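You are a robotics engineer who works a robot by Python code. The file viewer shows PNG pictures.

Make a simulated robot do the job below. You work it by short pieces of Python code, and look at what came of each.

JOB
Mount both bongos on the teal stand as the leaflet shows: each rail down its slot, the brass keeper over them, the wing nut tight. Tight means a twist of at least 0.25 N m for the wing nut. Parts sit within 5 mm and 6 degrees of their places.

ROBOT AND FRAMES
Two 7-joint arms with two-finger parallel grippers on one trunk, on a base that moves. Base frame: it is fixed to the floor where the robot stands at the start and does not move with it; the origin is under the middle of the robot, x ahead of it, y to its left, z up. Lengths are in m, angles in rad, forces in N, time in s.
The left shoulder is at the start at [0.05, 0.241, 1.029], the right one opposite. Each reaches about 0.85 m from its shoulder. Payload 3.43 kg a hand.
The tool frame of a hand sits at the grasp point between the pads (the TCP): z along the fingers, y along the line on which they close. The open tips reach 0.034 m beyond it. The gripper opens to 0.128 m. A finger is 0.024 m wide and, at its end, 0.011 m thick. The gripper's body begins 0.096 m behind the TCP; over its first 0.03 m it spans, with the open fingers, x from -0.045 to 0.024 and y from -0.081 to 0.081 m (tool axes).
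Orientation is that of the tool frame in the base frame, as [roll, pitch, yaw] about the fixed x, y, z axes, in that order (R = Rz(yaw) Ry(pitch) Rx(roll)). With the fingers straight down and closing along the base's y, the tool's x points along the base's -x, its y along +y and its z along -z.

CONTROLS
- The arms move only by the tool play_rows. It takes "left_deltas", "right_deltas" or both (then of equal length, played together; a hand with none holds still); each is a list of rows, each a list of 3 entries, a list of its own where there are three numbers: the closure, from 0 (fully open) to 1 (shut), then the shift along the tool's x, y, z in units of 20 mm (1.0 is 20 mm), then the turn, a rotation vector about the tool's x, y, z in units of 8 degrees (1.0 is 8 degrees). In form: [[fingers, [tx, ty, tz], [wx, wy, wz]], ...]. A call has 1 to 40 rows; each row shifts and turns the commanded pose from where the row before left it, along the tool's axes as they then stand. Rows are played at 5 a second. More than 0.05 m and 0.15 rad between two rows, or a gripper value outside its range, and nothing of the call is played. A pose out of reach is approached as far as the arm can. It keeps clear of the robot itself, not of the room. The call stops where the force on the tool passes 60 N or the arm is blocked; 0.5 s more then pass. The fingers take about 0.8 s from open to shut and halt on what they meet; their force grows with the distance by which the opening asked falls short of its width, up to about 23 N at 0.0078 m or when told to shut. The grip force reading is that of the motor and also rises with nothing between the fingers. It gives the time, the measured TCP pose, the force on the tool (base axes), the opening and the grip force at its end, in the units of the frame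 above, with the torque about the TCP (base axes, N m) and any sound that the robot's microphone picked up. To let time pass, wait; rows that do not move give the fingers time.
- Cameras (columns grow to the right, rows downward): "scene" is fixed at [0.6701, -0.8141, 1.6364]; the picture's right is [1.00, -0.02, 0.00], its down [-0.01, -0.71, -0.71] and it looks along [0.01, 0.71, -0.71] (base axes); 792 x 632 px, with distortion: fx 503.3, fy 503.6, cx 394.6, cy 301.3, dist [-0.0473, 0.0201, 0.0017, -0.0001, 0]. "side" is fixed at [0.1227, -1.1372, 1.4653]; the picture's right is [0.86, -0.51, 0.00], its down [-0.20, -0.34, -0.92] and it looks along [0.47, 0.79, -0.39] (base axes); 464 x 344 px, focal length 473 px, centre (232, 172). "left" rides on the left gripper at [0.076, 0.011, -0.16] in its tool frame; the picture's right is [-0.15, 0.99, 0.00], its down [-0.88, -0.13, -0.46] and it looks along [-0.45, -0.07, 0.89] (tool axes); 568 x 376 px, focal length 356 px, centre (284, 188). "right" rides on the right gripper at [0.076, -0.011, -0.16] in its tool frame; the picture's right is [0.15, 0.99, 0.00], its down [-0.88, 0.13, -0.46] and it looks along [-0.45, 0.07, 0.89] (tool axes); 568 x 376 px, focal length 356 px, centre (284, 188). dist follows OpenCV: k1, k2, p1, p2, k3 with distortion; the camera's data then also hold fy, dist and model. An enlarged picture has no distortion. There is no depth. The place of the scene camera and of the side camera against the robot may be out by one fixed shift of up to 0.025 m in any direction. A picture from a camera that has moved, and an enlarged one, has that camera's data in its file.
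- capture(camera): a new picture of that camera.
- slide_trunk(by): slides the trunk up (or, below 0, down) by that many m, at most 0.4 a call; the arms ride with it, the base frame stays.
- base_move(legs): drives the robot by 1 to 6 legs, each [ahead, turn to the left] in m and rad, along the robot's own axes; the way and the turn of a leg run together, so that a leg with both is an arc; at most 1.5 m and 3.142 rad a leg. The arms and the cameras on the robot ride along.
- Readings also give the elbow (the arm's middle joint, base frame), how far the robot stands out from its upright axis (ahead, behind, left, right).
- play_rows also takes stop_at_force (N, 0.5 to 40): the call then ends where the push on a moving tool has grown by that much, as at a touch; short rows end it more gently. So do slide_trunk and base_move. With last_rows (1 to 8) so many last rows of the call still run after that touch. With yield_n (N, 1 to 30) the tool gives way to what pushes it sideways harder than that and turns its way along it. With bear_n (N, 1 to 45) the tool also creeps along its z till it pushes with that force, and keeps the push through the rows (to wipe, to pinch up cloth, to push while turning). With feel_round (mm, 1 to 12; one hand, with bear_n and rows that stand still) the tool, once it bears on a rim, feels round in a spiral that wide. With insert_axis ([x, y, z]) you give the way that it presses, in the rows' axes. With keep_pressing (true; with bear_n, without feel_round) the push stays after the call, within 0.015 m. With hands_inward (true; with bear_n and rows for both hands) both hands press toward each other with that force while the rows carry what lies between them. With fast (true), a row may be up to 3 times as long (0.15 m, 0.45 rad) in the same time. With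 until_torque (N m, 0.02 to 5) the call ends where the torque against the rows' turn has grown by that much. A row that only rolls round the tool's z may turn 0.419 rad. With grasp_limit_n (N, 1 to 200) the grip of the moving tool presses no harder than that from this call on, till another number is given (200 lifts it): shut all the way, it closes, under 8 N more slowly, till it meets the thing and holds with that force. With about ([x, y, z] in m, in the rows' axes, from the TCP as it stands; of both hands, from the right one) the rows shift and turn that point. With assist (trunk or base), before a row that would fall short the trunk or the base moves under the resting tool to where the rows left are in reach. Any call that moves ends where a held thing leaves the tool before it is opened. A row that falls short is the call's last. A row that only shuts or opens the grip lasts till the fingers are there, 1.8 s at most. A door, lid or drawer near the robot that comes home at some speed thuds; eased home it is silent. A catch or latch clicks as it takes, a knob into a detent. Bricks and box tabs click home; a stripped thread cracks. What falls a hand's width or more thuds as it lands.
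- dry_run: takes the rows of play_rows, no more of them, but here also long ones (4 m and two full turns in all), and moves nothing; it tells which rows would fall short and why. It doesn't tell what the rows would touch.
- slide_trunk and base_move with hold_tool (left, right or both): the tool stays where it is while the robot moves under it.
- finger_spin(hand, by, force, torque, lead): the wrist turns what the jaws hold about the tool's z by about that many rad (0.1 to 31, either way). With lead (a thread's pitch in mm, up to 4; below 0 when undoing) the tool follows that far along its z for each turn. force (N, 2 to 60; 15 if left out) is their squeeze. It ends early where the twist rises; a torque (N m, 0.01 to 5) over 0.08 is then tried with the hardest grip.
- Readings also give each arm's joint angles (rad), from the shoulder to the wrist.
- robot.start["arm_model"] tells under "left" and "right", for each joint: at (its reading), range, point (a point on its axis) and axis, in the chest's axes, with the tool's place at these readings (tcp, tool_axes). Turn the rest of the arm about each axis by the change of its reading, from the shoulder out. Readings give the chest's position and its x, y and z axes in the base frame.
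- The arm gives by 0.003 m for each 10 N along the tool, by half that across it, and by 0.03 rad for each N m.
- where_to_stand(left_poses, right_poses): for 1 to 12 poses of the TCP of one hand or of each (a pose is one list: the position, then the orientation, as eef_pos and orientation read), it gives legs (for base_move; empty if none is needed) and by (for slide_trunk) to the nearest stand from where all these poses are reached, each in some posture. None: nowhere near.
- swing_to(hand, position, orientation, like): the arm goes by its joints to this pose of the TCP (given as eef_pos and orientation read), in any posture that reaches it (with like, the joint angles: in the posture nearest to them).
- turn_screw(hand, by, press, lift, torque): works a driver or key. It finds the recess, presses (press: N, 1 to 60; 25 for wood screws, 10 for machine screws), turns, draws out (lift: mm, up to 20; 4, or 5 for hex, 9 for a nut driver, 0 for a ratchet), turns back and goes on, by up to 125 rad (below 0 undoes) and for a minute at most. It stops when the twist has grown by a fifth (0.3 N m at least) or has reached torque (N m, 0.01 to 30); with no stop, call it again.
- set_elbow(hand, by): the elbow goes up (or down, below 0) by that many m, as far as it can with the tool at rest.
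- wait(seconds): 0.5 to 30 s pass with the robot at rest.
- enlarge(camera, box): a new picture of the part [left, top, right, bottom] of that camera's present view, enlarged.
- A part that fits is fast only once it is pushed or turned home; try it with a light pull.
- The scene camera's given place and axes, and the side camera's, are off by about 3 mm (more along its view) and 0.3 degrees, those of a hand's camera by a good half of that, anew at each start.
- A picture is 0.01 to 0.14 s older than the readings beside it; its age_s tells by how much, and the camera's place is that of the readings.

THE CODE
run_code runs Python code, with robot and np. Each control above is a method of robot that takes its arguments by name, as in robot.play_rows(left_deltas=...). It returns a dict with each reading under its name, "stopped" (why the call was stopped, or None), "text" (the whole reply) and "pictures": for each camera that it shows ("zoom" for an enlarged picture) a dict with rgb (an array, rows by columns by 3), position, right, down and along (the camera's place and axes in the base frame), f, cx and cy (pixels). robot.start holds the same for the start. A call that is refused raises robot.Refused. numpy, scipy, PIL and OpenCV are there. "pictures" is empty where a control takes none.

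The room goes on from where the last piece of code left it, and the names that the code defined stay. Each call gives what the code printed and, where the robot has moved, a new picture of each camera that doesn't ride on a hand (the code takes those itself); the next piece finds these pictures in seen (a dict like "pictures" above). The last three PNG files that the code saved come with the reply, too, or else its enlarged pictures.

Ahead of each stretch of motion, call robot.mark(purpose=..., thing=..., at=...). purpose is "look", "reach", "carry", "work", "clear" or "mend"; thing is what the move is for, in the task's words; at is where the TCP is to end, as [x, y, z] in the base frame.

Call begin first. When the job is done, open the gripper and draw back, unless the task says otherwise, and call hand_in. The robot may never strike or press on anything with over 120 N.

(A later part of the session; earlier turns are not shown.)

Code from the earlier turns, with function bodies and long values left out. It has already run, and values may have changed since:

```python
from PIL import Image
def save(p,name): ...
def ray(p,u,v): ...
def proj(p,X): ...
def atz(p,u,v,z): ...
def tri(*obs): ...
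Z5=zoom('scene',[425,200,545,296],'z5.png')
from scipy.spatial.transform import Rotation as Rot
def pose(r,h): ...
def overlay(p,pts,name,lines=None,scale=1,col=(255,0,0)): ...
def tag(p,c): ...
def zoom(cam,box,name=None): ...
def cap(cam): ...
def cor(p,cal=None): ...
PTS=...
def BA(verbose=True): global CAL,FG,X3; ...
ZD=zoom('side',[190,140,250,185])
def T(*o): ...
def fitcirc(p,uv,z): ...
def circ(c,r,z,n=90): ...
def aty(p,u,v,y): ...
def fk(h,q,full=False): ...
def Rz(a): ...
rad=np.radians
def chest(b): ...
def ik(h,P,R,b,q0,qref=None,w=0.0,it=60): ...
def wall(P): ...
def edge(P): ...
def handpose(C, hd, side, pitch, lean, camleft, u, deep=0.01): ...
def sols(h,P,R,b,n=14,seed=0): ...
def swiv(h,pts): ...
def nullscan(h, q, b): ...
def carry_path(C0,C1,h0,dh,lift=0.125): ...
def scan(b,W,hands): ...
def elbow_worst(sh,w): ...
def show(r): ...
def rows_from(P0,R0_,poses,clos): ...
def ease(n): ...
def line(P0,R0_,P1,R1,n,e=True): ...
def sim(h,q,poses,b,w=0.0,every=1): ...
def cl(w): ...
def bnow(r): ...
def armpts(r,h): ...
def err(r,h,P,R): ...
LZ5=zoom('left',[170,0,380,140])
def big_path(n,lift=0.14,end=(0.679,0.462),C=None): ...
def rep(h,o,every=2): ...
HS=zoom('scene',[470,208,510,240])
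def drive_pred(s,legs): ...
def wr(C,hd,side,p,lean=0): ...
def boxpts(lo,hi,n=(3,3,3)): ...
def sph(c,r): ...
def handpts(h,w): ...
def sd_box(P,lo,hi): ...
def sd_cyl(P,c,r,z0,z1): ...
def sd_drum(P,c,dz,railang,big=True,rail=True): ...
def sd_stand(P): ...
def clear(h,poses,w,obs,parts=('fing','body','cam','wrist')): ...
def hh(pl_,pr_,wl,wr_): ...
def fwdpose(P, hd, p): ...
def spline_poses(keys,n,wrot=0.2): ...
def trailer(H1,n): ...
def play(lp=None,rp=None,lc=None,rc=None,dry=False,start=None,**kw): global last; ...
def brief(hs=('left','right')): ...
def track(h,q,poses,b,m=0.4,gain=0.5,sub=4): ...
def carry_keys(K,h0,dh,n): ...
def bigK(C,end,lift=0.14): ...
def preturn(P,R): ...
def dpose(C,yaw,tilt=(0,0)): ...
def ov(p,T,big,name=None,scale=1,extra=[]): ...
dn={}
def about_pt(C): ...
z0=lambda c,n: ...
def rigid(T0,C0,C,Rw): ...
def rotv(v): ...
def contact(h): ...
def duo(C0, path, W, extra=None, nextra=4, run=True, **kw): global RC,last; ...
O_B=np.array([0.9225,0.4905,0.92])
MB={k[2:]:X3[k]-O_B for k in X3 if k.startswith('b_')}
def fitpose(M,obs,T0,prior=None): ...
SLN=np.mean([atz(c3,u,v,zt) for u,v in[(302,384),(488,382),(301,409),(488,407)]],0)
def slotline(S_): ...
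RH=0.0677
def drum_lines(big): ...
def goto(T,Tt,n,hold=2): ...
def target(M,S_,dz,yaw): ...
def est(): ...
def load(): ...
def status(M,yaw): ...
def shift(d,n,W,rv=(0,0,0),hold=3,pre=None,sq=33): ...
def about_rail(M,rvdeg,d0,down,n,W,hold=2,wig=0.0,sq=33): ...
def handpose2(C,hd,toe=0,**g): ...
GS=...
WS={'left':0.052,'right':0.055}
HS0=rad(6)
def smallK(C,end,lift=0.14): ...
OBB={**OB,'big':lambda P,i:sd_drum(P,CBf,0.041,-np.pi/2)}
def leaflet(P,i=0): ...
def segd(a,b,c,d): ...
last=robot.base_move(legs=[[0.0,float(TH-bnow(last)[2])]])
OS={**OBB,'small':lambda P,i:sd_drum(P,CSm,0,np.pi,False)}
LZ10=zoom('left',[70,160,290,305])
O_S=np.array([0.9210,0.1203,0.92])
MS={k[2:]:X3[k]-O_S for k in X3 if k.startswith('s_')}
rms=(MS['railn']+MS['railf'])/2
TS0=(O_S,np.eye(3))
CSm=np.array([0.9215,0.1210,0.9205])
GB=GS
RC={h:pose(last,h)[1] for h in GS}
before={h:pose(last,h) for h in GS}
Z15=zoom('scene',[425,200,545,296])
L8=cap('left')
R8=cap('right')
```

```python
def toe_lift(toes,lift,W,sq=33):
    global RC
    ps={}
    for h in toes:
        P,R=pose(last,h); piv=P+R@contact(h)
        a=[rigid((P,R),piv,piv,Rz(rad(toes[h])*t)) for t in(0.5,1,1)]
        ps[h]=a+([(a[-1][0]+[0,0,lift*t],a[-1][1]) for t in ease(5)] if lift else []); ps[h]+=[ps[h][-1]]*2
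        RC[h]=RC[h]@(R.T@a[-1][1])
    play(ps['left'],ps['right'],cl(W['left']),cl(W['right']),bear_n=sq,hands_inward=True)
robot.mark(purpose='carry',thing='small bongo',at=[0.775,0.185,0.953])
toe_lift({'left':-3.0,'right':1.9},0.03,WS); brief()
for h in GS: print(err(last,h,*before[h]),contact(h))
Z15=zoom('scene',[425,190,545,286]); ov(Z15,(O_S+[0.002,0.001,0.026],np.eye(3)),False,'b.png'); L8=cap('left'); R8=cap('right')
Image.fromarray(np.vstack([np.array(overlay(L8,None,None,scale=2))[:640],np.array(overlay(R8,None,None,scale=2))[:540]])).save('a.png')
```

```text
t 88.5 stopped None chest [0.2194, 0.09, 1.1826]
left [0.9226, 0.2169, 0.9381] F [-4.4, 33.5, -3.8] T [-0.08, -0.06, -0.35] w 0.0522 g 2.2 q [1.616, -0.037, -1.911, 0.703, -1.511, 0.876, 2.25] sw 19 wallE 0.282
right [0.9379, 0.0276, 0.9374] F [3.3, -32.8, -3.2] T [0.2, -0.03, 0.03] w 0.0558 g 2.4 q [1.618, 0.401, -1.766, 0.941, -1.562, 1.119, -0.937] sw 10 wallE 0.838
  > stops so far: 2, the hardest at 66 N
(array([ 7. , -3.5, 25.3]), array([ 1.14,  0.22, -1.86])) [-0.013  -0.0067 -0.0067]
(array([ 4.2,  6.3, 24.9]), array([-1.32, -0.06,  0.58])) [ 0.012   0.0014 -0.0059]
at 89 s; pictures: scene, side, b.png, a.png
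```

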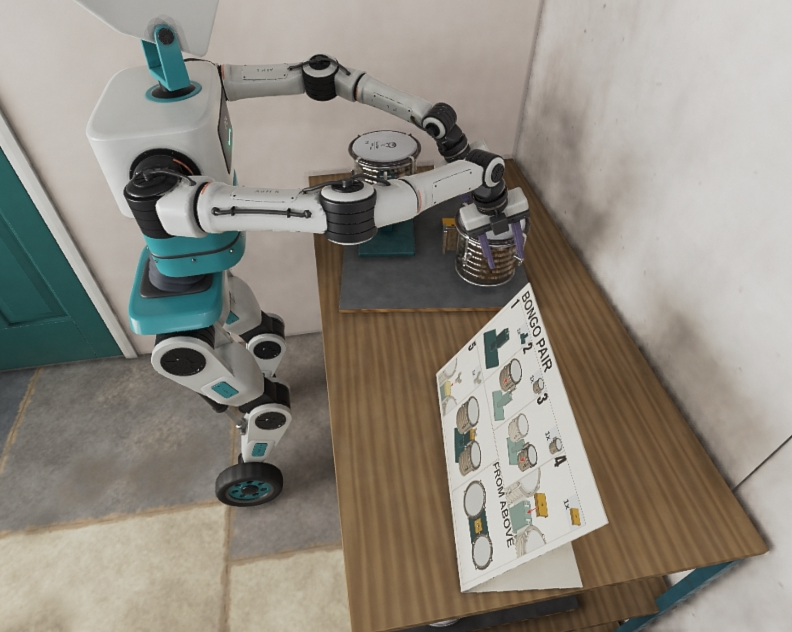

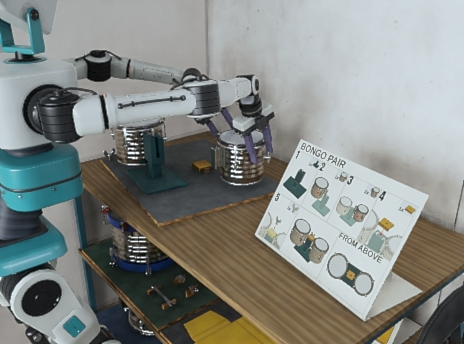

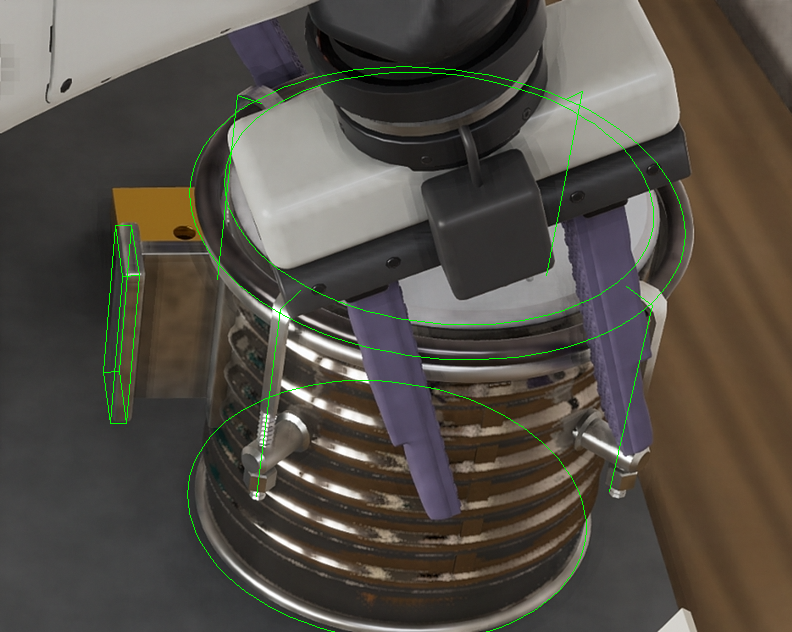

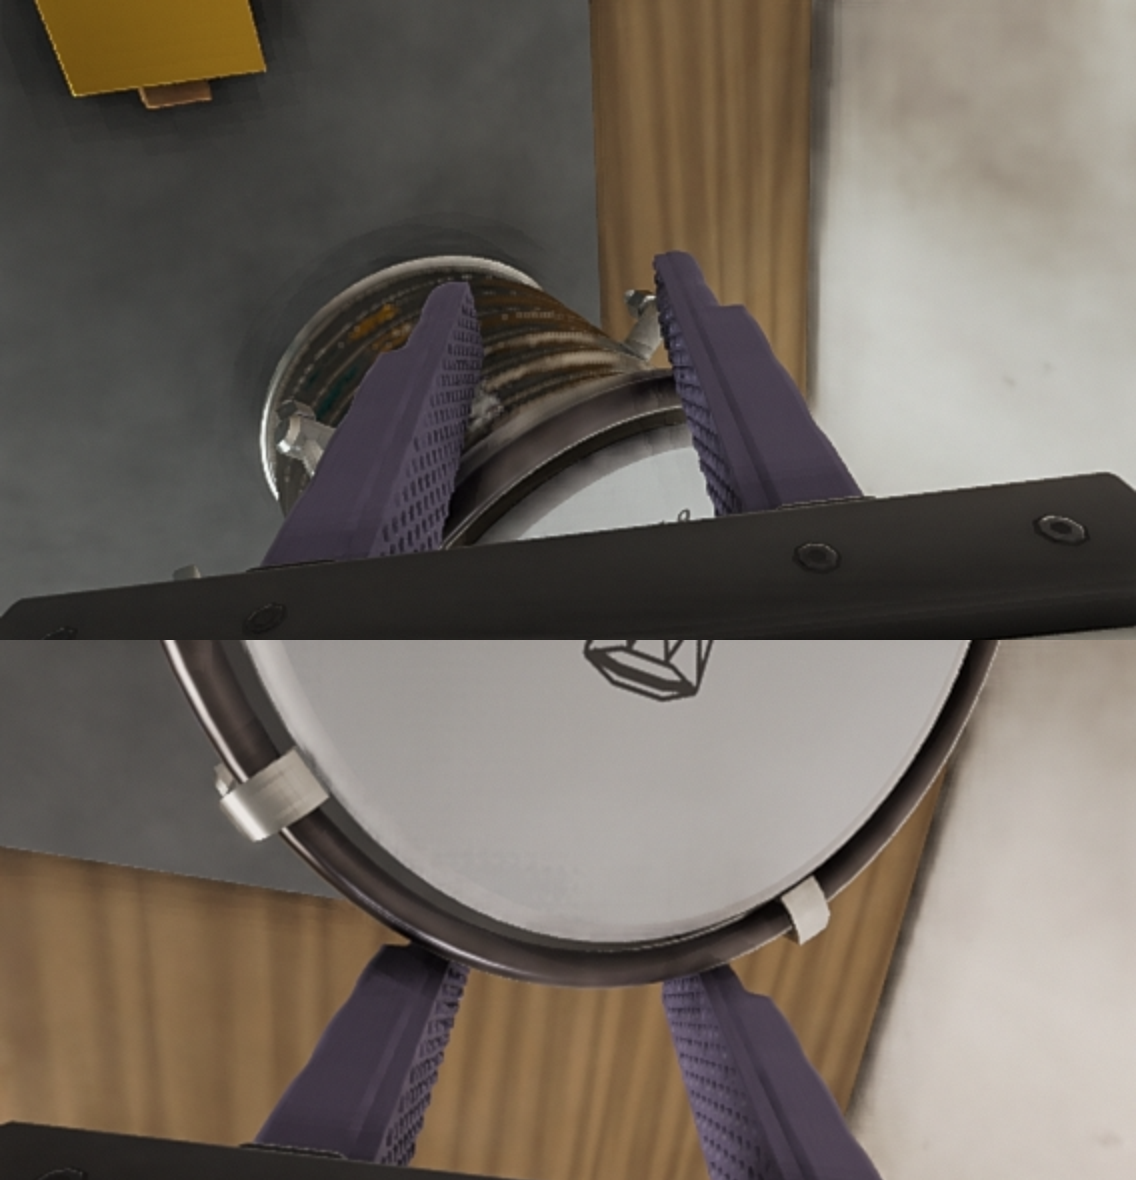

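```python
Cn=np.array([0.9245,0.1218,0.946]); cur={h:pose(last,h) for h in GS}
REL={h:(cur[h][1].T@(Cn-cur[h][0]),cur[h][1].T) for h in GS}
K=[[*Cn,0],[0.912,0.122,0.98,0.03],[0.845,0.124,1.035,0.27],[0.765,0.134,1.056,0.62],[0.71,0.152,1.058,0.9],[0.6795,0.168,1.056,1]]
cp=carry_keys(K,0,-np.pi/2,26); cp+=[cp[-1]]*2; path=[(C,Rz(a)) for C,a in cp]
pp={h:[rigid(cur[h],Cn,C,Rw) for C,Rw in path] for h in GS}
for h in GS: print(h,clear(h,pp[h],0.055,OBB)); rep(h,track(h,last[h+'_joint angles'],pp[h],bnow(last),gain=1.0),4)
dp=np.vstack([l[::2] if len(l)>20 else l for l in drum_lines(False)])
print('drum clear',min(min(sd_stand(C+dp@Rw.T).min(),OBB['big'](C+dp@Rw.T,0).min()) for C,Rw in path))
txt=play(pp['left'],pp['right'],0.6,0.6,dry=True); print(txt)
if txt.startswith('every'):
    duo(Cn,path,WS,bear_n=33,hands_inward=True); brief()
    for h in GS: print(err(last,h,*pp[h][-1]),contact(h))
    status(MS,-np.pi/2)
    L8=cap('left'); R8=cap('right'); Te=est()
    Image.fromarray(np.vstack([np.array(ov(L8,Te,False,scale=2,extra=[slotline(SLN)]))[:660],np.array(ov(R8,Te,False,scale=2))[:540]])).save('a.png')
    Z11=zoom('scene',[325,125,455,245]); ov(Z11,Te,False,'b.png'); Z12=zoom('side',[115,95,215,170]); ov(Z12,Te,False,'c.png',scale=2)
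```

```text
left {}
  e0.000 d0.586 sw  19 wallE 0.281 wallW 0.448 [ 1.62 -0.03 -1.9   0.71 -1.51  0.89  2.24]
  e0.000 d0.575 sw  18 wallE 0.260 wallW 0.438 [ 1.69  0.04 -1.86  0.82 -1.49  0.93  2.2 ]
  e0.000 d0.563 sw  13 wallE 0.228 wallW 0.412 [ 1.73  0.14 -1.77  0.93 -1.4   0.98  1.92]
  e0.000 d0.563 sw   6 wallE 0.214 wallW 0.390 [ 1.72  0.19 -1.65  0.93 -1.27  1.08  1.5 ]
  e0.000 d0.575 sw   1 wallE 0.224 wallW 0.385 [ 1.68  0.15 -1.55  0.83 -1.15  1.26  1.05]
  e0.000 d0.588 sw  -3 wallE 0.249 wallW 0.394 [ 1.67  0.08 -1.5   0.69 -1.08  1.45  0.69]
  e0.000 d0.580 sw  -3 wallE 0.237 wallW 0.395 [ 1.66  0.11 -1.48  0.78 -1.06  1.51  0.58]
  e0.000 d0.578 sw  -4 wallE 0.233 wallW 0.394 [ 1.65  0.12 -1.48  0.8  -1.06  1.52  0.57]
right {}
  e0.000 d0.561 sw  10 wallE 0.838 wallW 0.694 [ 1.63  0.4  -1.77  0.95 -1.56  1.13 -0.93]
  e0.000 d0.538 sw  11 wallE 0.857 wallW 0.685 [ 1.71  0.47 -1.78  1.12 -1.58  1.19 -0.75]
  e0.000 d0.482 sw  13 wallE 0.880 wallW 0.654 [ 1.84  0.54 -1.81  1.46 -1.64  1.32 -0.26]
  e0.000 d0.430 sw  16 wallE 0.871 wallW 0.601 [ 1.94  0.51 -1.81  1.71 -1.61  1.5   0.32]
  e0.000 d0.412 sw  22 wallE 0.823 wallW 0.533 [ 2.03  0.35 -1.82  1.8  -1.45  1.62  0.9 ]
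  e0.000 d0.430 sw  32 wallE 0.755 wallW 0.466 [ 2.12  0.12 -1.88  1.71 -1.22  1.61  1.32]
  e0.000 d0.446 sw  36 wallE 0.713 wallW 0.424 [ 2.15 -0.01 -1.88  1.64 -1.09  1.61  1.53]
  e0.000 d0.449 sw  36 wallE 0.707 wallW 0.418 [ 2.15 -0.03 -1.87  1.62 -1.08  1.62  1.56]
drum clear 0.026479774965375815
every row is in reach
t 94.4 stopped None chest [0.2191, 0.09, 1.1826]
left [0.7415, 0.1982, 1.0536] F [33.7, -2.6, -0.2] T [-0.06, 0.38, 0.68] w 0.0531 g 4.3 q [1.656, 0.321, -1.475, 1.094, -1.045, 1.473, 0.695] sw -4 wallE 0.174
right [0.5552, 0.1715, 1.0472] F [-34.6, 3.1, -7.2] T [-0.12, 0.05, 0.65] w 0.0578 g 6.1 q [2.0, -0.07, -1.684, 1.637, -1.203, 1.77, 1.662] sw 23 wallE 0.694
  > stops so far: 2, the hardest at 66 N
(array([-33.1,  28.3,   5.5]), array([-0.66,  0.83,  1.56])) [-0.0159  0.0204  0.0018]
(array([-30.1,  16.9,  -0.2]), array([-0.4 , -0.01,  3.22])) [ 0.0168 -0.0137 -0.005 ]
t 94.4 None rail [0.6422 0.2994 0.975 ] tilt [-0.53  0.41  2.39] F [-0.9  0.5 -7.4] T [-0.01  0.01 -0.12] sq [33.7, -2.6, -0.2] []
at 94 s; pictures: scene, side, a.png, b.png, c.png
```

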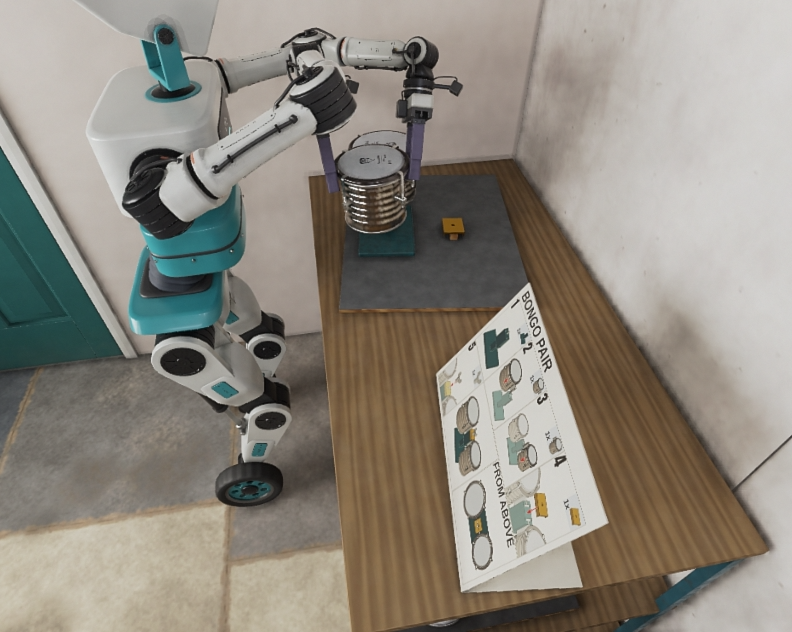

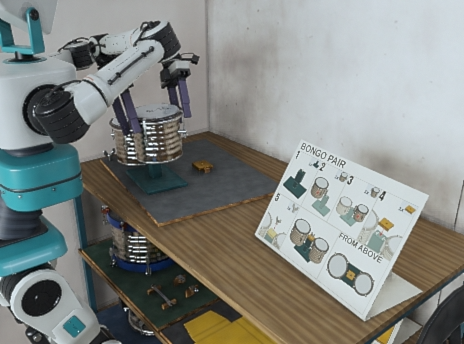

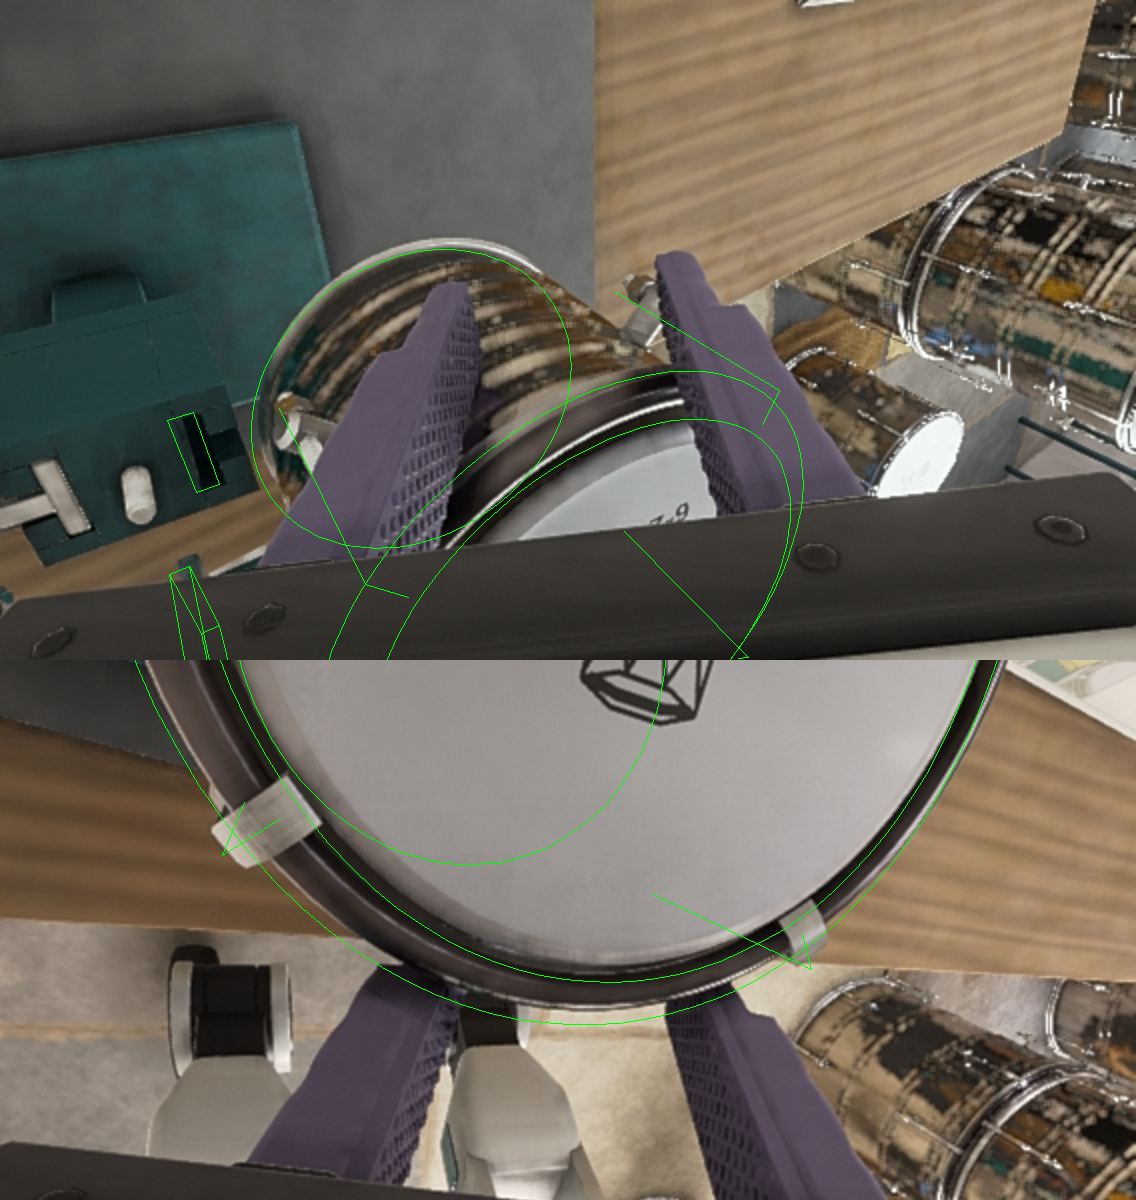

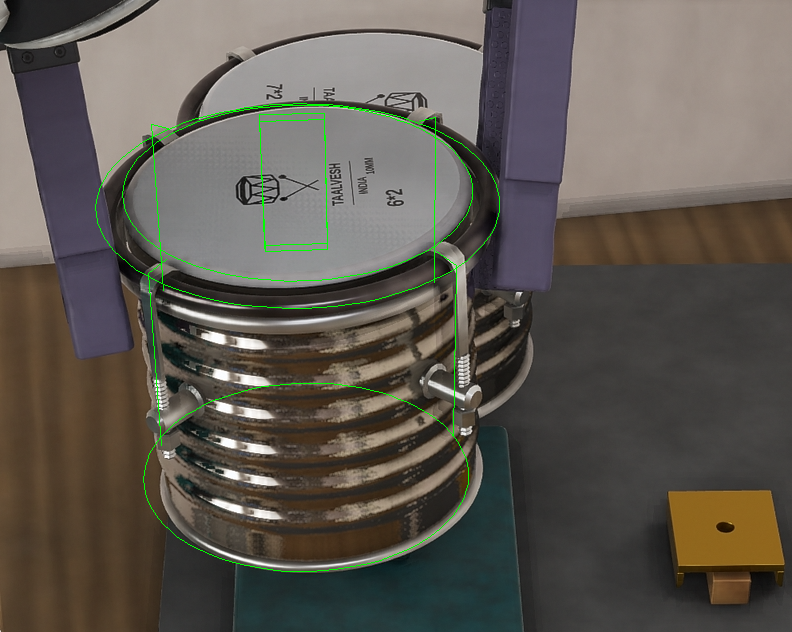

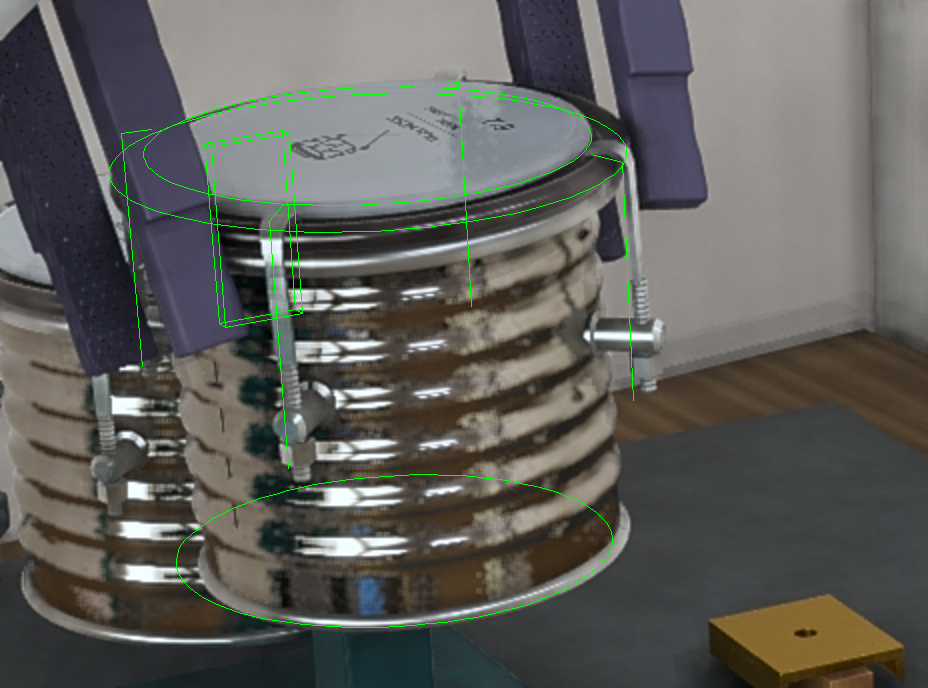

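```python
ZA1=zoom('scene',[352,145,400,183]); ZA2=zoom('scene',[338,180,418,236])
Image.fromarray(np.vstack([ZA1['rgb'],ZA2['rgb']])).save('a.png')
ZB1=zoom('side',[138,100,198,145]); overlay(ZB1,None,'b.png',scale=3)
LZ9=zoom('left',[0,180,165,300]); overlay(LZ9,None,'c.png',scale=2)
```

```text
at 94 s; pictures: a.png, b.png, c.png
```

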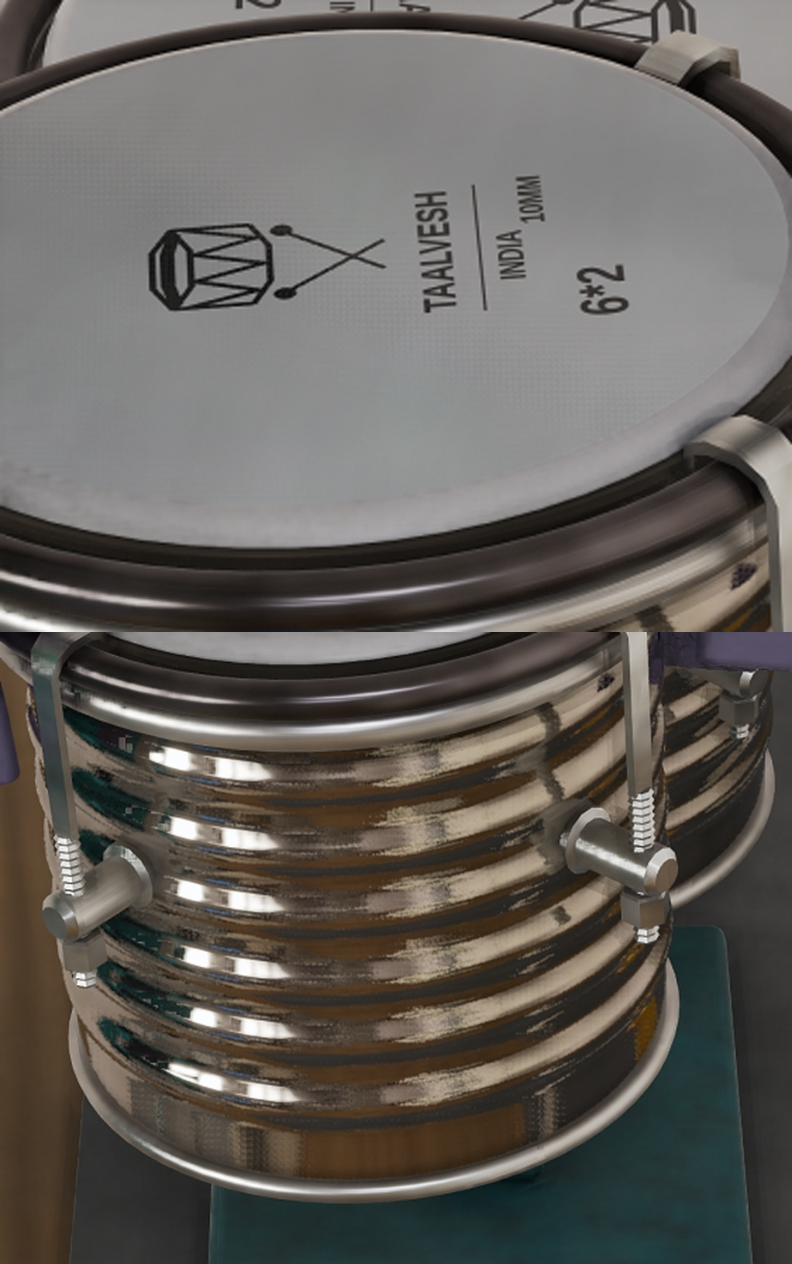

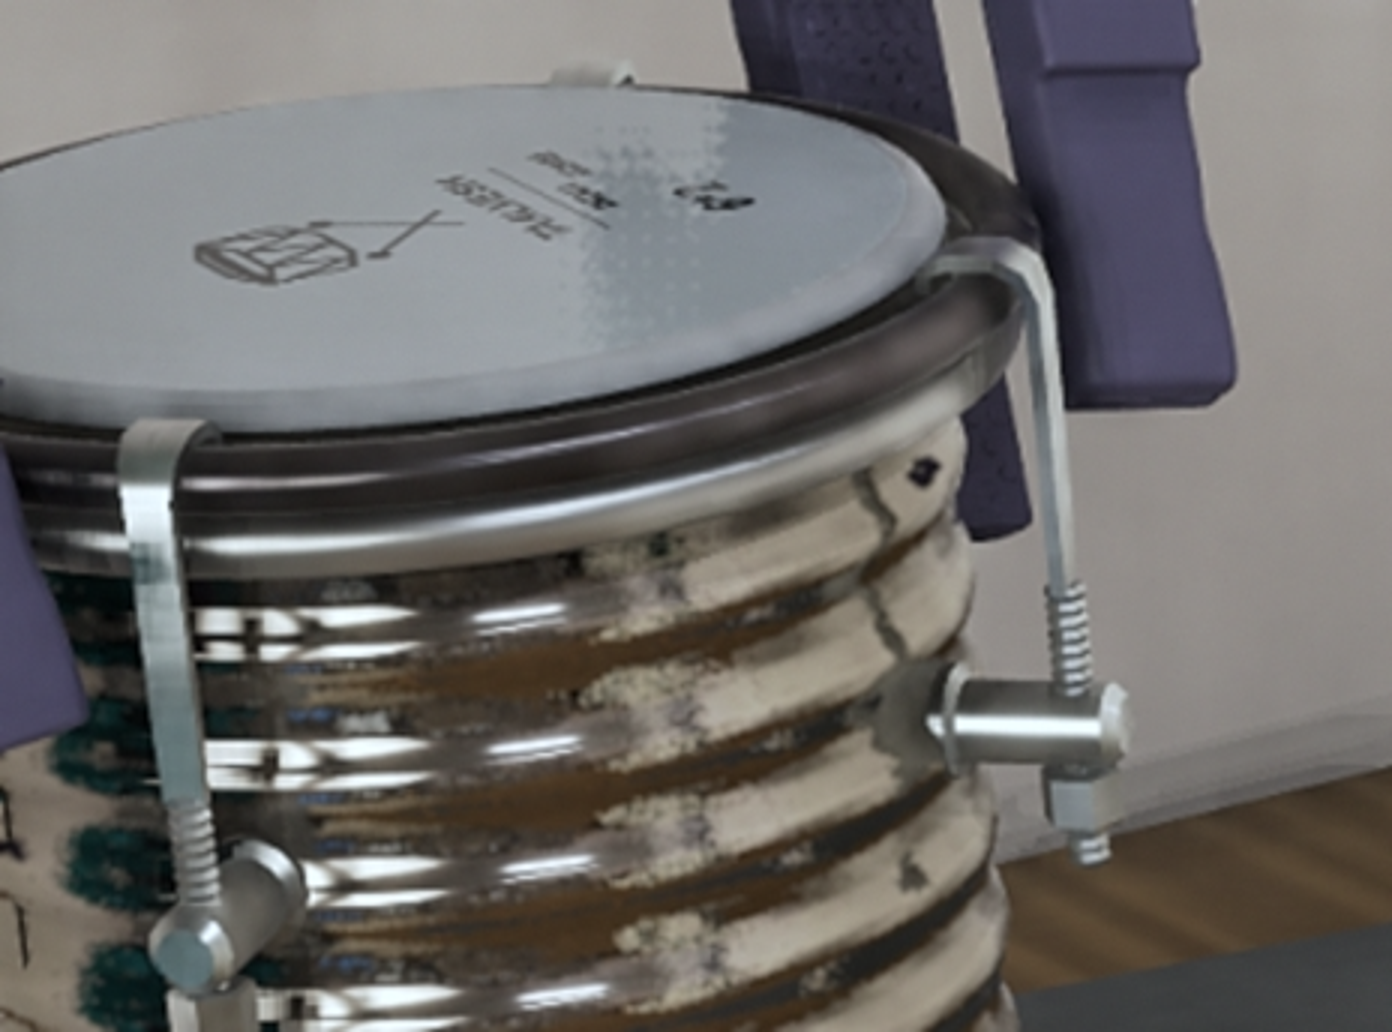

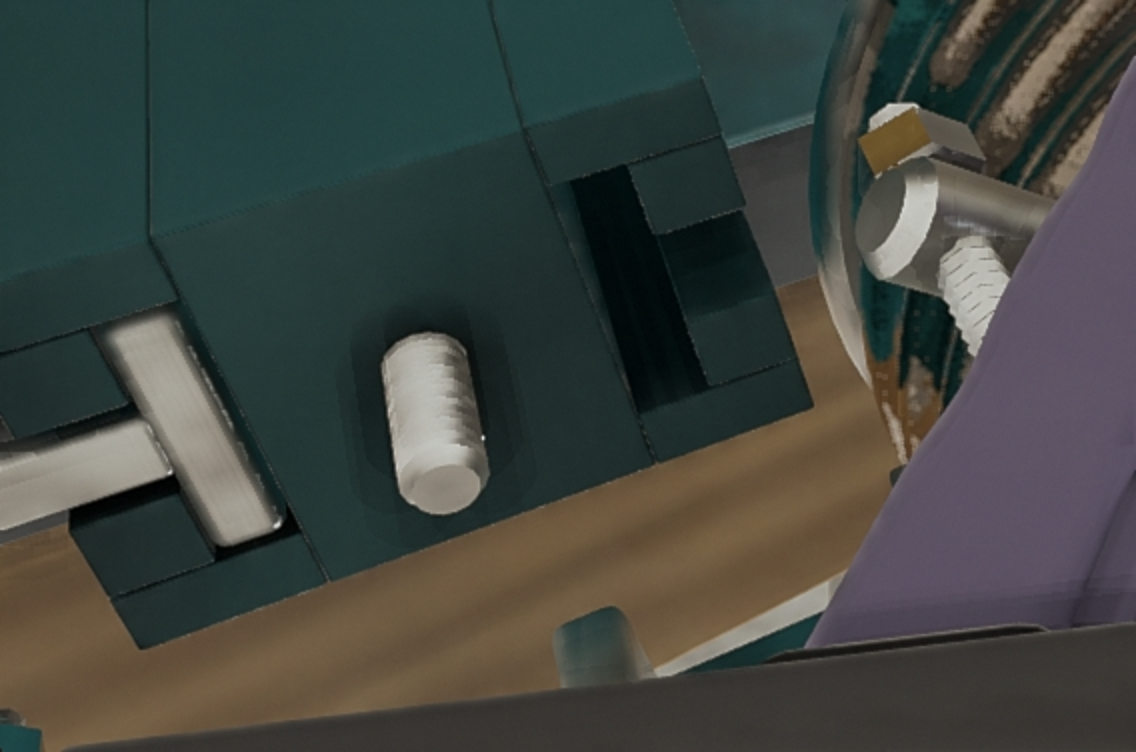

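```python
for n,(a,b_) in {'l+-':(1,-1),'l++':(1,1),'l-+':(-1,1)}.items(): MS[n]=np.array([0.0002+a*0.0691,b_*0.069,-0.0565])
MS['rbe']=MS['rb']+[0,0.015,0]
obs=[('dot-',ZA1,281,230.5,2),('dot+',ZA1,285,294,2),('line-',ZA1,474,185,2),('line+',ZA1,485,310,2),('mm',ZA1,539,177,3),
 ('l+-',ZA2,55,287,2),('l++',ZA2,661,242,2),('l+-',ZB1,62,319.3,1.5),('l++',ZB1,374,242.3,1.5),
 ('dot-',ZB1,320/3,75,1.5),('dot+',ZB1,379/3,256/3,1.5),('line-',ZB1,488/3,56,2),('line+',ZB1,610/3,76,2),
 ('l-+',LZ9,440,106,4),('rbe',LZ9,293,308,4)]
TS=fitpose(MS,obs,(Te[0],Rz(-np.pi/2)))
cl9=cor(LZ9); sl=np.array([atz(cl9,u/2,v/2,SLN[2]) for u,v in[(551,184),(627,165),(708,387),(638,412)]]); print(sl,sl.mean(0),SLN)
print([atz(cl9,u/2,v/2,SLN[2]) for u,v in[(698,77),(812,406),(138,648)]])
print('rail end by left cam',[atz(cl9,u/2,v/2,(TS[0]+TS[1]@MS['rbe'])[2]) for u,v in[(551,630),(621,602)]],TS[0]+TS[1]@MS['rbe'])
```

```text
centre [0.6476 0.1898 1.0583] rot vs T0 deg [-0.7234 -2.4178  2.4428] +- [0.2694 0.2215 0.2323]
rail bottom [0.6463 0.297  0.9736] +- [0.0007 0.0004 0.0007] res [ 0.6  0.5 -0.5 -0.1 -0.4  0.2 -1.1  1.   0.  -0.2 -0.7 -0.4  1.1  0.
  0.1 -1.6  0.5 -1.1  1.   0.1  0.5 -0.   0.5  0.  -0.1  0.2 -0.3  0.4
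 -1.4  0.3]
[[0.6951 0.2865 0.9452]
 [0.6947 0.279  0.9452]
 [0.6632 0.279  0.9452]
 [0.6631 0.2866 0.9452]] [0.679  0.2828 0.9452] [0.6795 0.285  0.9452]
[array([0.7027, 0.2695, 0.9452]), array([0.6555, 0.2692, 0.9452]), array([0.6554, 0.3386, 0.9452])]
rail end by left cam [array([0.661 , 0.3   , 0.9742]), array([0.6612, 0.2932, 0.9742])] [0.6613 0.2976 0.9742]
at 94 s; pictures: none, as the robot has not moved
```

```python
def duo(C0,path,W,extra=None,nextra=4,run=True,**kw):
    global last,RC
    a={}; Rn={}
    for h in('left','right'):
        rows=[]; Cp,Rp=np.array(C0),np.eye(3)
        for i,(C,Rw) in enumerate(path):
            R=Rp@RC[h]; d=np.array(C)-Cp
            if extra and h in extra and i<nextra: d=d+Rp@np.array(extra[h])/nextra
            rows.append([float(cl(W[h])),(R.T@d/0.02).tolist(),(Rot.from_matrix(R.T@Rw@RC[h]).as_rotvec()/rad(8)).tolist()]); Cp,Rp=np.array(C),Rw
        a[h+'_deltas']=rows; Rn[h]=Rp@RC[h]
    pr_=pose(last,'right')[0]; u=pose(last,'left')[0]-pr_; u/=np.linalg.norm(u)
    ab=(RC['right'].T@(np.array(C0)-pr_-0.022*u)).tolist()
    last=robot.play_rows(**a,about=ab,**kw)
    if last['stopped'] is None: RC=Rn
    return last
def setrel(T):
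    global REL,U0,TREF
    REL={h:(pose(last,h)[1].T@(T[0]-pose(last,h)[0]),pose(last,h)[1].T@T[1]) for h in GB}
    U0=(pose(last,'left')[0]-pose(last,'right')[0],(pose(last,'left')[0]+pose(last,'right')[0])/2,{h:pose(last,h)[1] for h in GB}); TREF=T
def est():
    # drum follows the line between the two hands; pitch about that line from the hands' mean turn
    u0,m0,R0s=U0; u1=pose(last,'left')[0]-pose(last,'right')[0]; m1=(pose(last,'left')[0]+pose(last,'right')[0])/2
    a,b_=u0/np.linalg.norm(u0),u1/np.linalg.norm(u1); w=np.mean([Rot.from_matrix(pose(last,h)[1]@R0s[h].T).as_rotvec() for h in GB],0)
    Rw=rotv(np.cross(a,b_)+a*(w@a)); return m1+Rw@(TREF[0]-m0),Rw@TREF[1]
setrel(TS)
SL2=np.array([0.6793,0.2838,0.9452])
Rt=rotv(np.radians([-0.5,-0.3,0]))@Rz(-np.pi/2); Ct=SL2+[0,0,0.009]-Rt@MS['rb']
sv=np.array([0.14,-0.99,0]); rv=np.radians([0.2,2.1,0])
p=[(TS[0]+(Ct-TS[0])*[t,t,max(0,(t-0.55)/0.45)],rotv(rv*t)) for t in ease(9)]; p+=[p[-1]]*2
robot.mark(purpose='carry',thing='small bongo',at=[0.775,0.185,1.03])
duo(TS[0],p,WS,extra={'left':0.0065*sv,'right':-0.0065*sv},nextra=5,bear_n=33,hands_inward=True); brief(); status(MS,-np.pi/2)
for h in GS: print(contact(h))
ZA1=zoom('scene',[362,156,410,194]); ZA2=zoom('scene',[348,190,428,246])
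Image.fromarray(np.vstack([ZA1['rgb'],ZA2['rgb']])).save('a.png')
ZB1=zoom('side',[146,106,206,151]); overlay(ZB1,None,'b.png',scale=3)
LZ9=zoom('left',[30,230,150,310]); overlay(LZ9,None,'c.png',scale=2)
```

```text
t 96.8 stopped None chest [0.219, 0.0901, 1.1826]
left [0.7729, 0.1821, 1.0273] F [32.5, 5.1, -4.2] T [-0.08, 0.22, -0.16] w 0.0532 g 4.1 q [1.621, 0.14, -1.489, 0.782, -1.051, 1.534, 0.55] sw -4 wallE 0.229
right [0.585, 0.1619, 1.0316] F [-32.4, -4.8, -3.9] T [-0.04, -0.18, -0.04] w 0.0578 g 5.1 q [1.955, -0.023, -1.726, 1.6, -1.244, 1.752, 1.593] sw 22 wallE 0.708
  > stops so far: 2, the hardest at 66 N
t 96.8 None rail [0.6764 0.2844 0.953 ] tilt [-0.58  0.89  0.46] F [ 0.1  0.3 -8.1] T [-0.06 -0.07  0.08] sq [32.5, 5.1, -4.2] []
[-0.0127  0.0002 -0.0074]
[ 0.0117  0.0031 -0.0051]
at 97 s; pictures: scene, side, a.png, b.png, c.png
```

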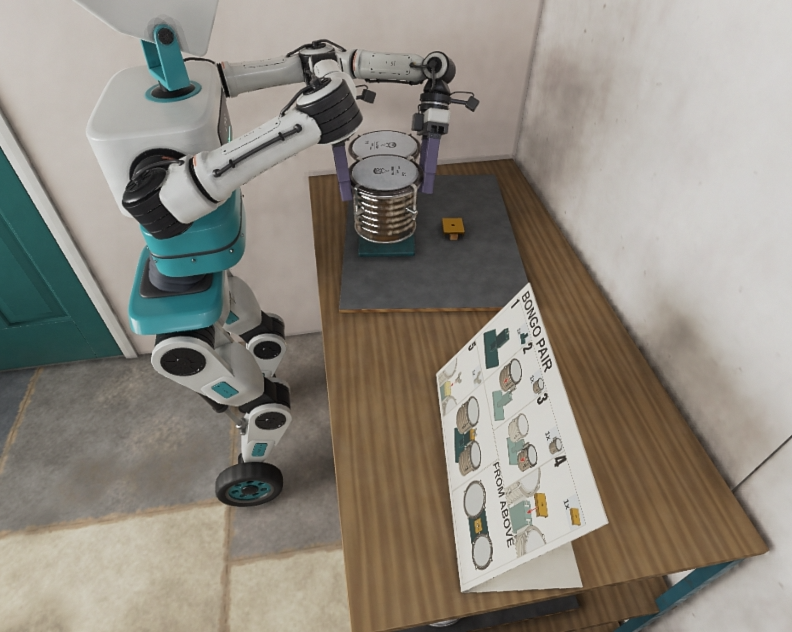

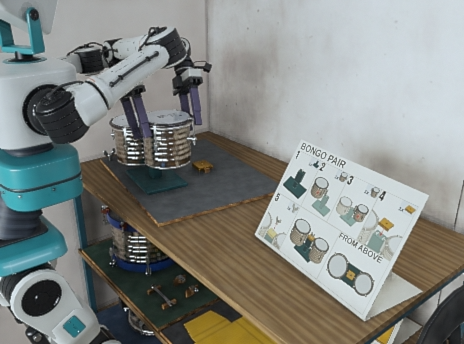

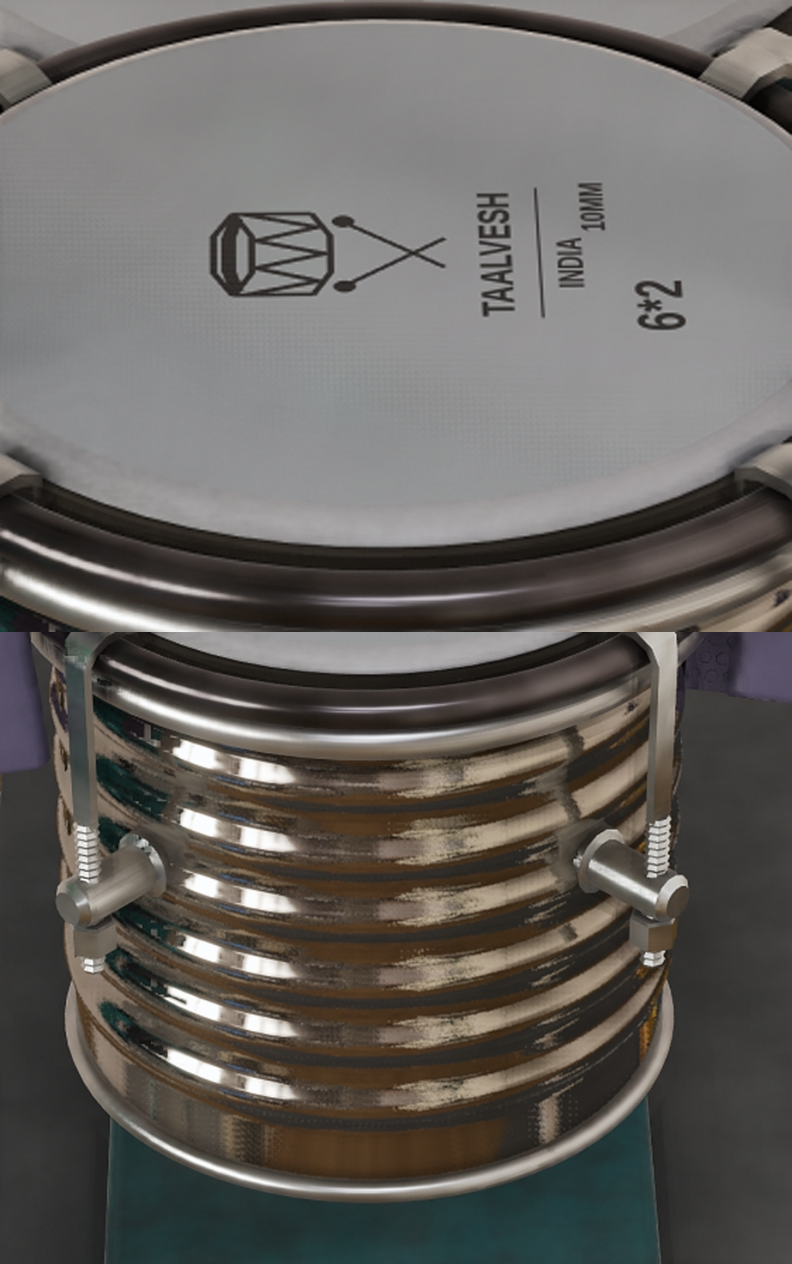

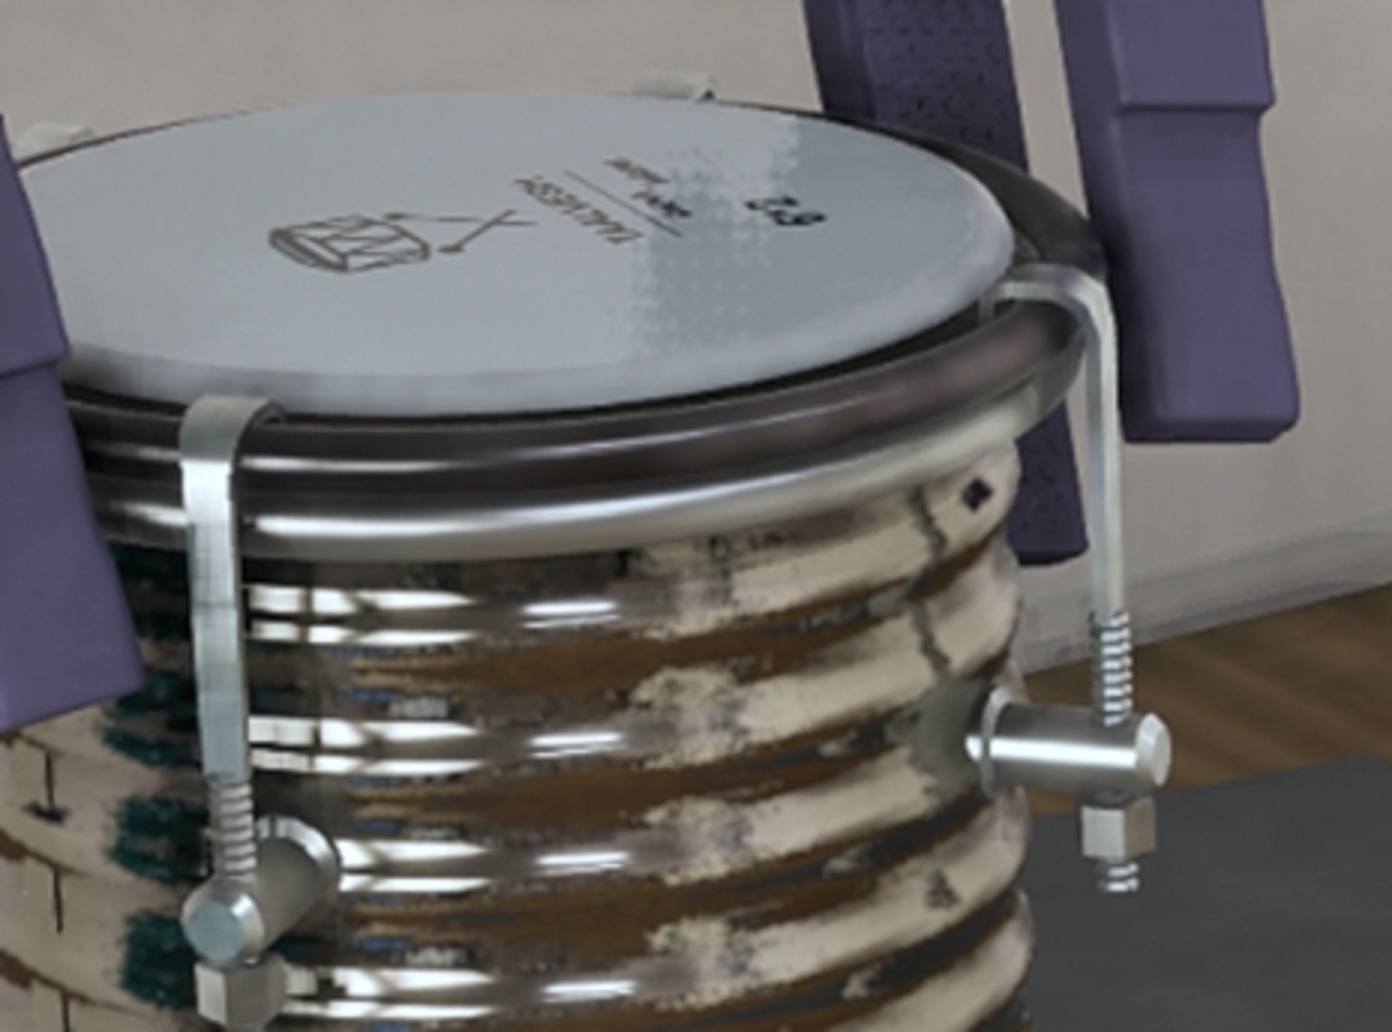

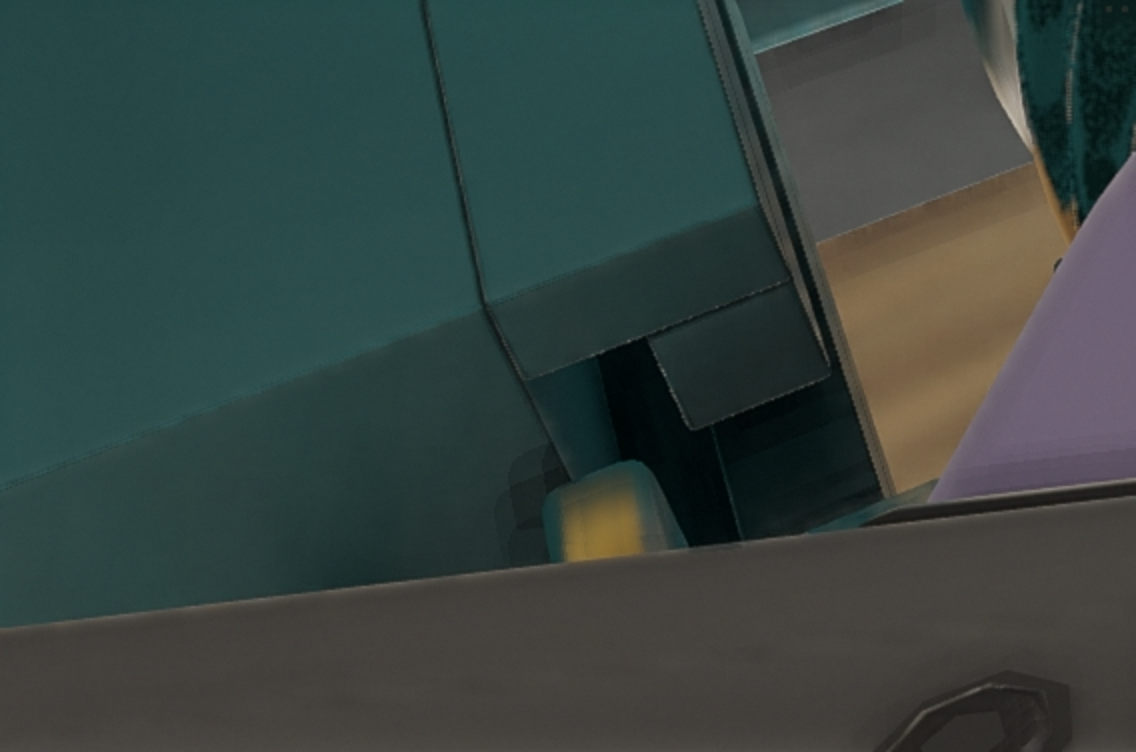

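```python
import inspect
obs=[('dot-',ZA1,343,221,3),('dot+',ZA1,345,286.5,3),('line-',ZA1,535,187,3),('line+',ZA1,543,318,3),('mm',ZA1,601,183,3),
('l+-',ZA2,67,275,3),('l++',ZA2,677,270,3),('l+-',ZB1,216/3,930/3,1.5),('l++',ZB1,1160/3,753/3,1.5),('dot-',ZB1,394/3,216/3,1.5),('dot+',ZB1,452/3,249/3,1.5),('line-',ZB1,565/3,171/3,1.5),('line+',ZB1,683/3,237/3,1.5),('rbe',LZ9,591/2,472/2,2)]
TS=fitpose(MS,obs,(est()[0],Rz(-np.pi/2)))
print('est',est()[0],est()[0]+est()[1]@MS['rb'])
zr=(TS[0]+TS[1]@MS['rbe'])[2]; print('zr',zr)
for u,v in[(543,495),(640,458)]: print('rail end',atz(cor(LZ9),u/2,v/2,zr))
for u,v in[(527,380),(648,339),(755,205)]: print('slot',atz(cor(LZ9),u/2,v/2,0.9452))
ov(LZ9,TS,False,'a.png',2,[slotline(SL2 if len(SL2)==3 else np.r_[SL2,0.9452])]); print(SL2,LZ9['rgb'].shape)
```

```text
centre [0.6781 0.1772 1.0382] rot vs T0 deg [-0.693   0.6005  0.3422] +- [0.249  0.2292 0.2404]
rail bottom [0.6764 0.2845 0.9536] +- [0.0007 0.0002 0.0007] res [-0.1  0.8 -0.9  0.3 -0.2  0.7 -1.2  0.5 -0.3  0.5 -0.1 -0.7 -0.5 -0.5
  1.  -1.7  0.5 -0.6  1.4  0.2  0.6  0.   0.7 -0.2 -0.3 -0.4 -0.8  0.2]
est [0.6788 0.1769 1.0374] [0.6764 0.2844 0.953 ]
zr 0.9534001616560286
rail end [0.691  0.2876 0.9534]
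rail end [0.6909 0.2814 0.9534]
slot [0.6944 0.2865 0.9452]
slot [0.6939 0.2787 0.9452]
slot [0.7019 0.2692 0.9452]
[0.6793 0.2838 0.9452] (376, 568, 3)
at 97 s; pictures: a.png
```

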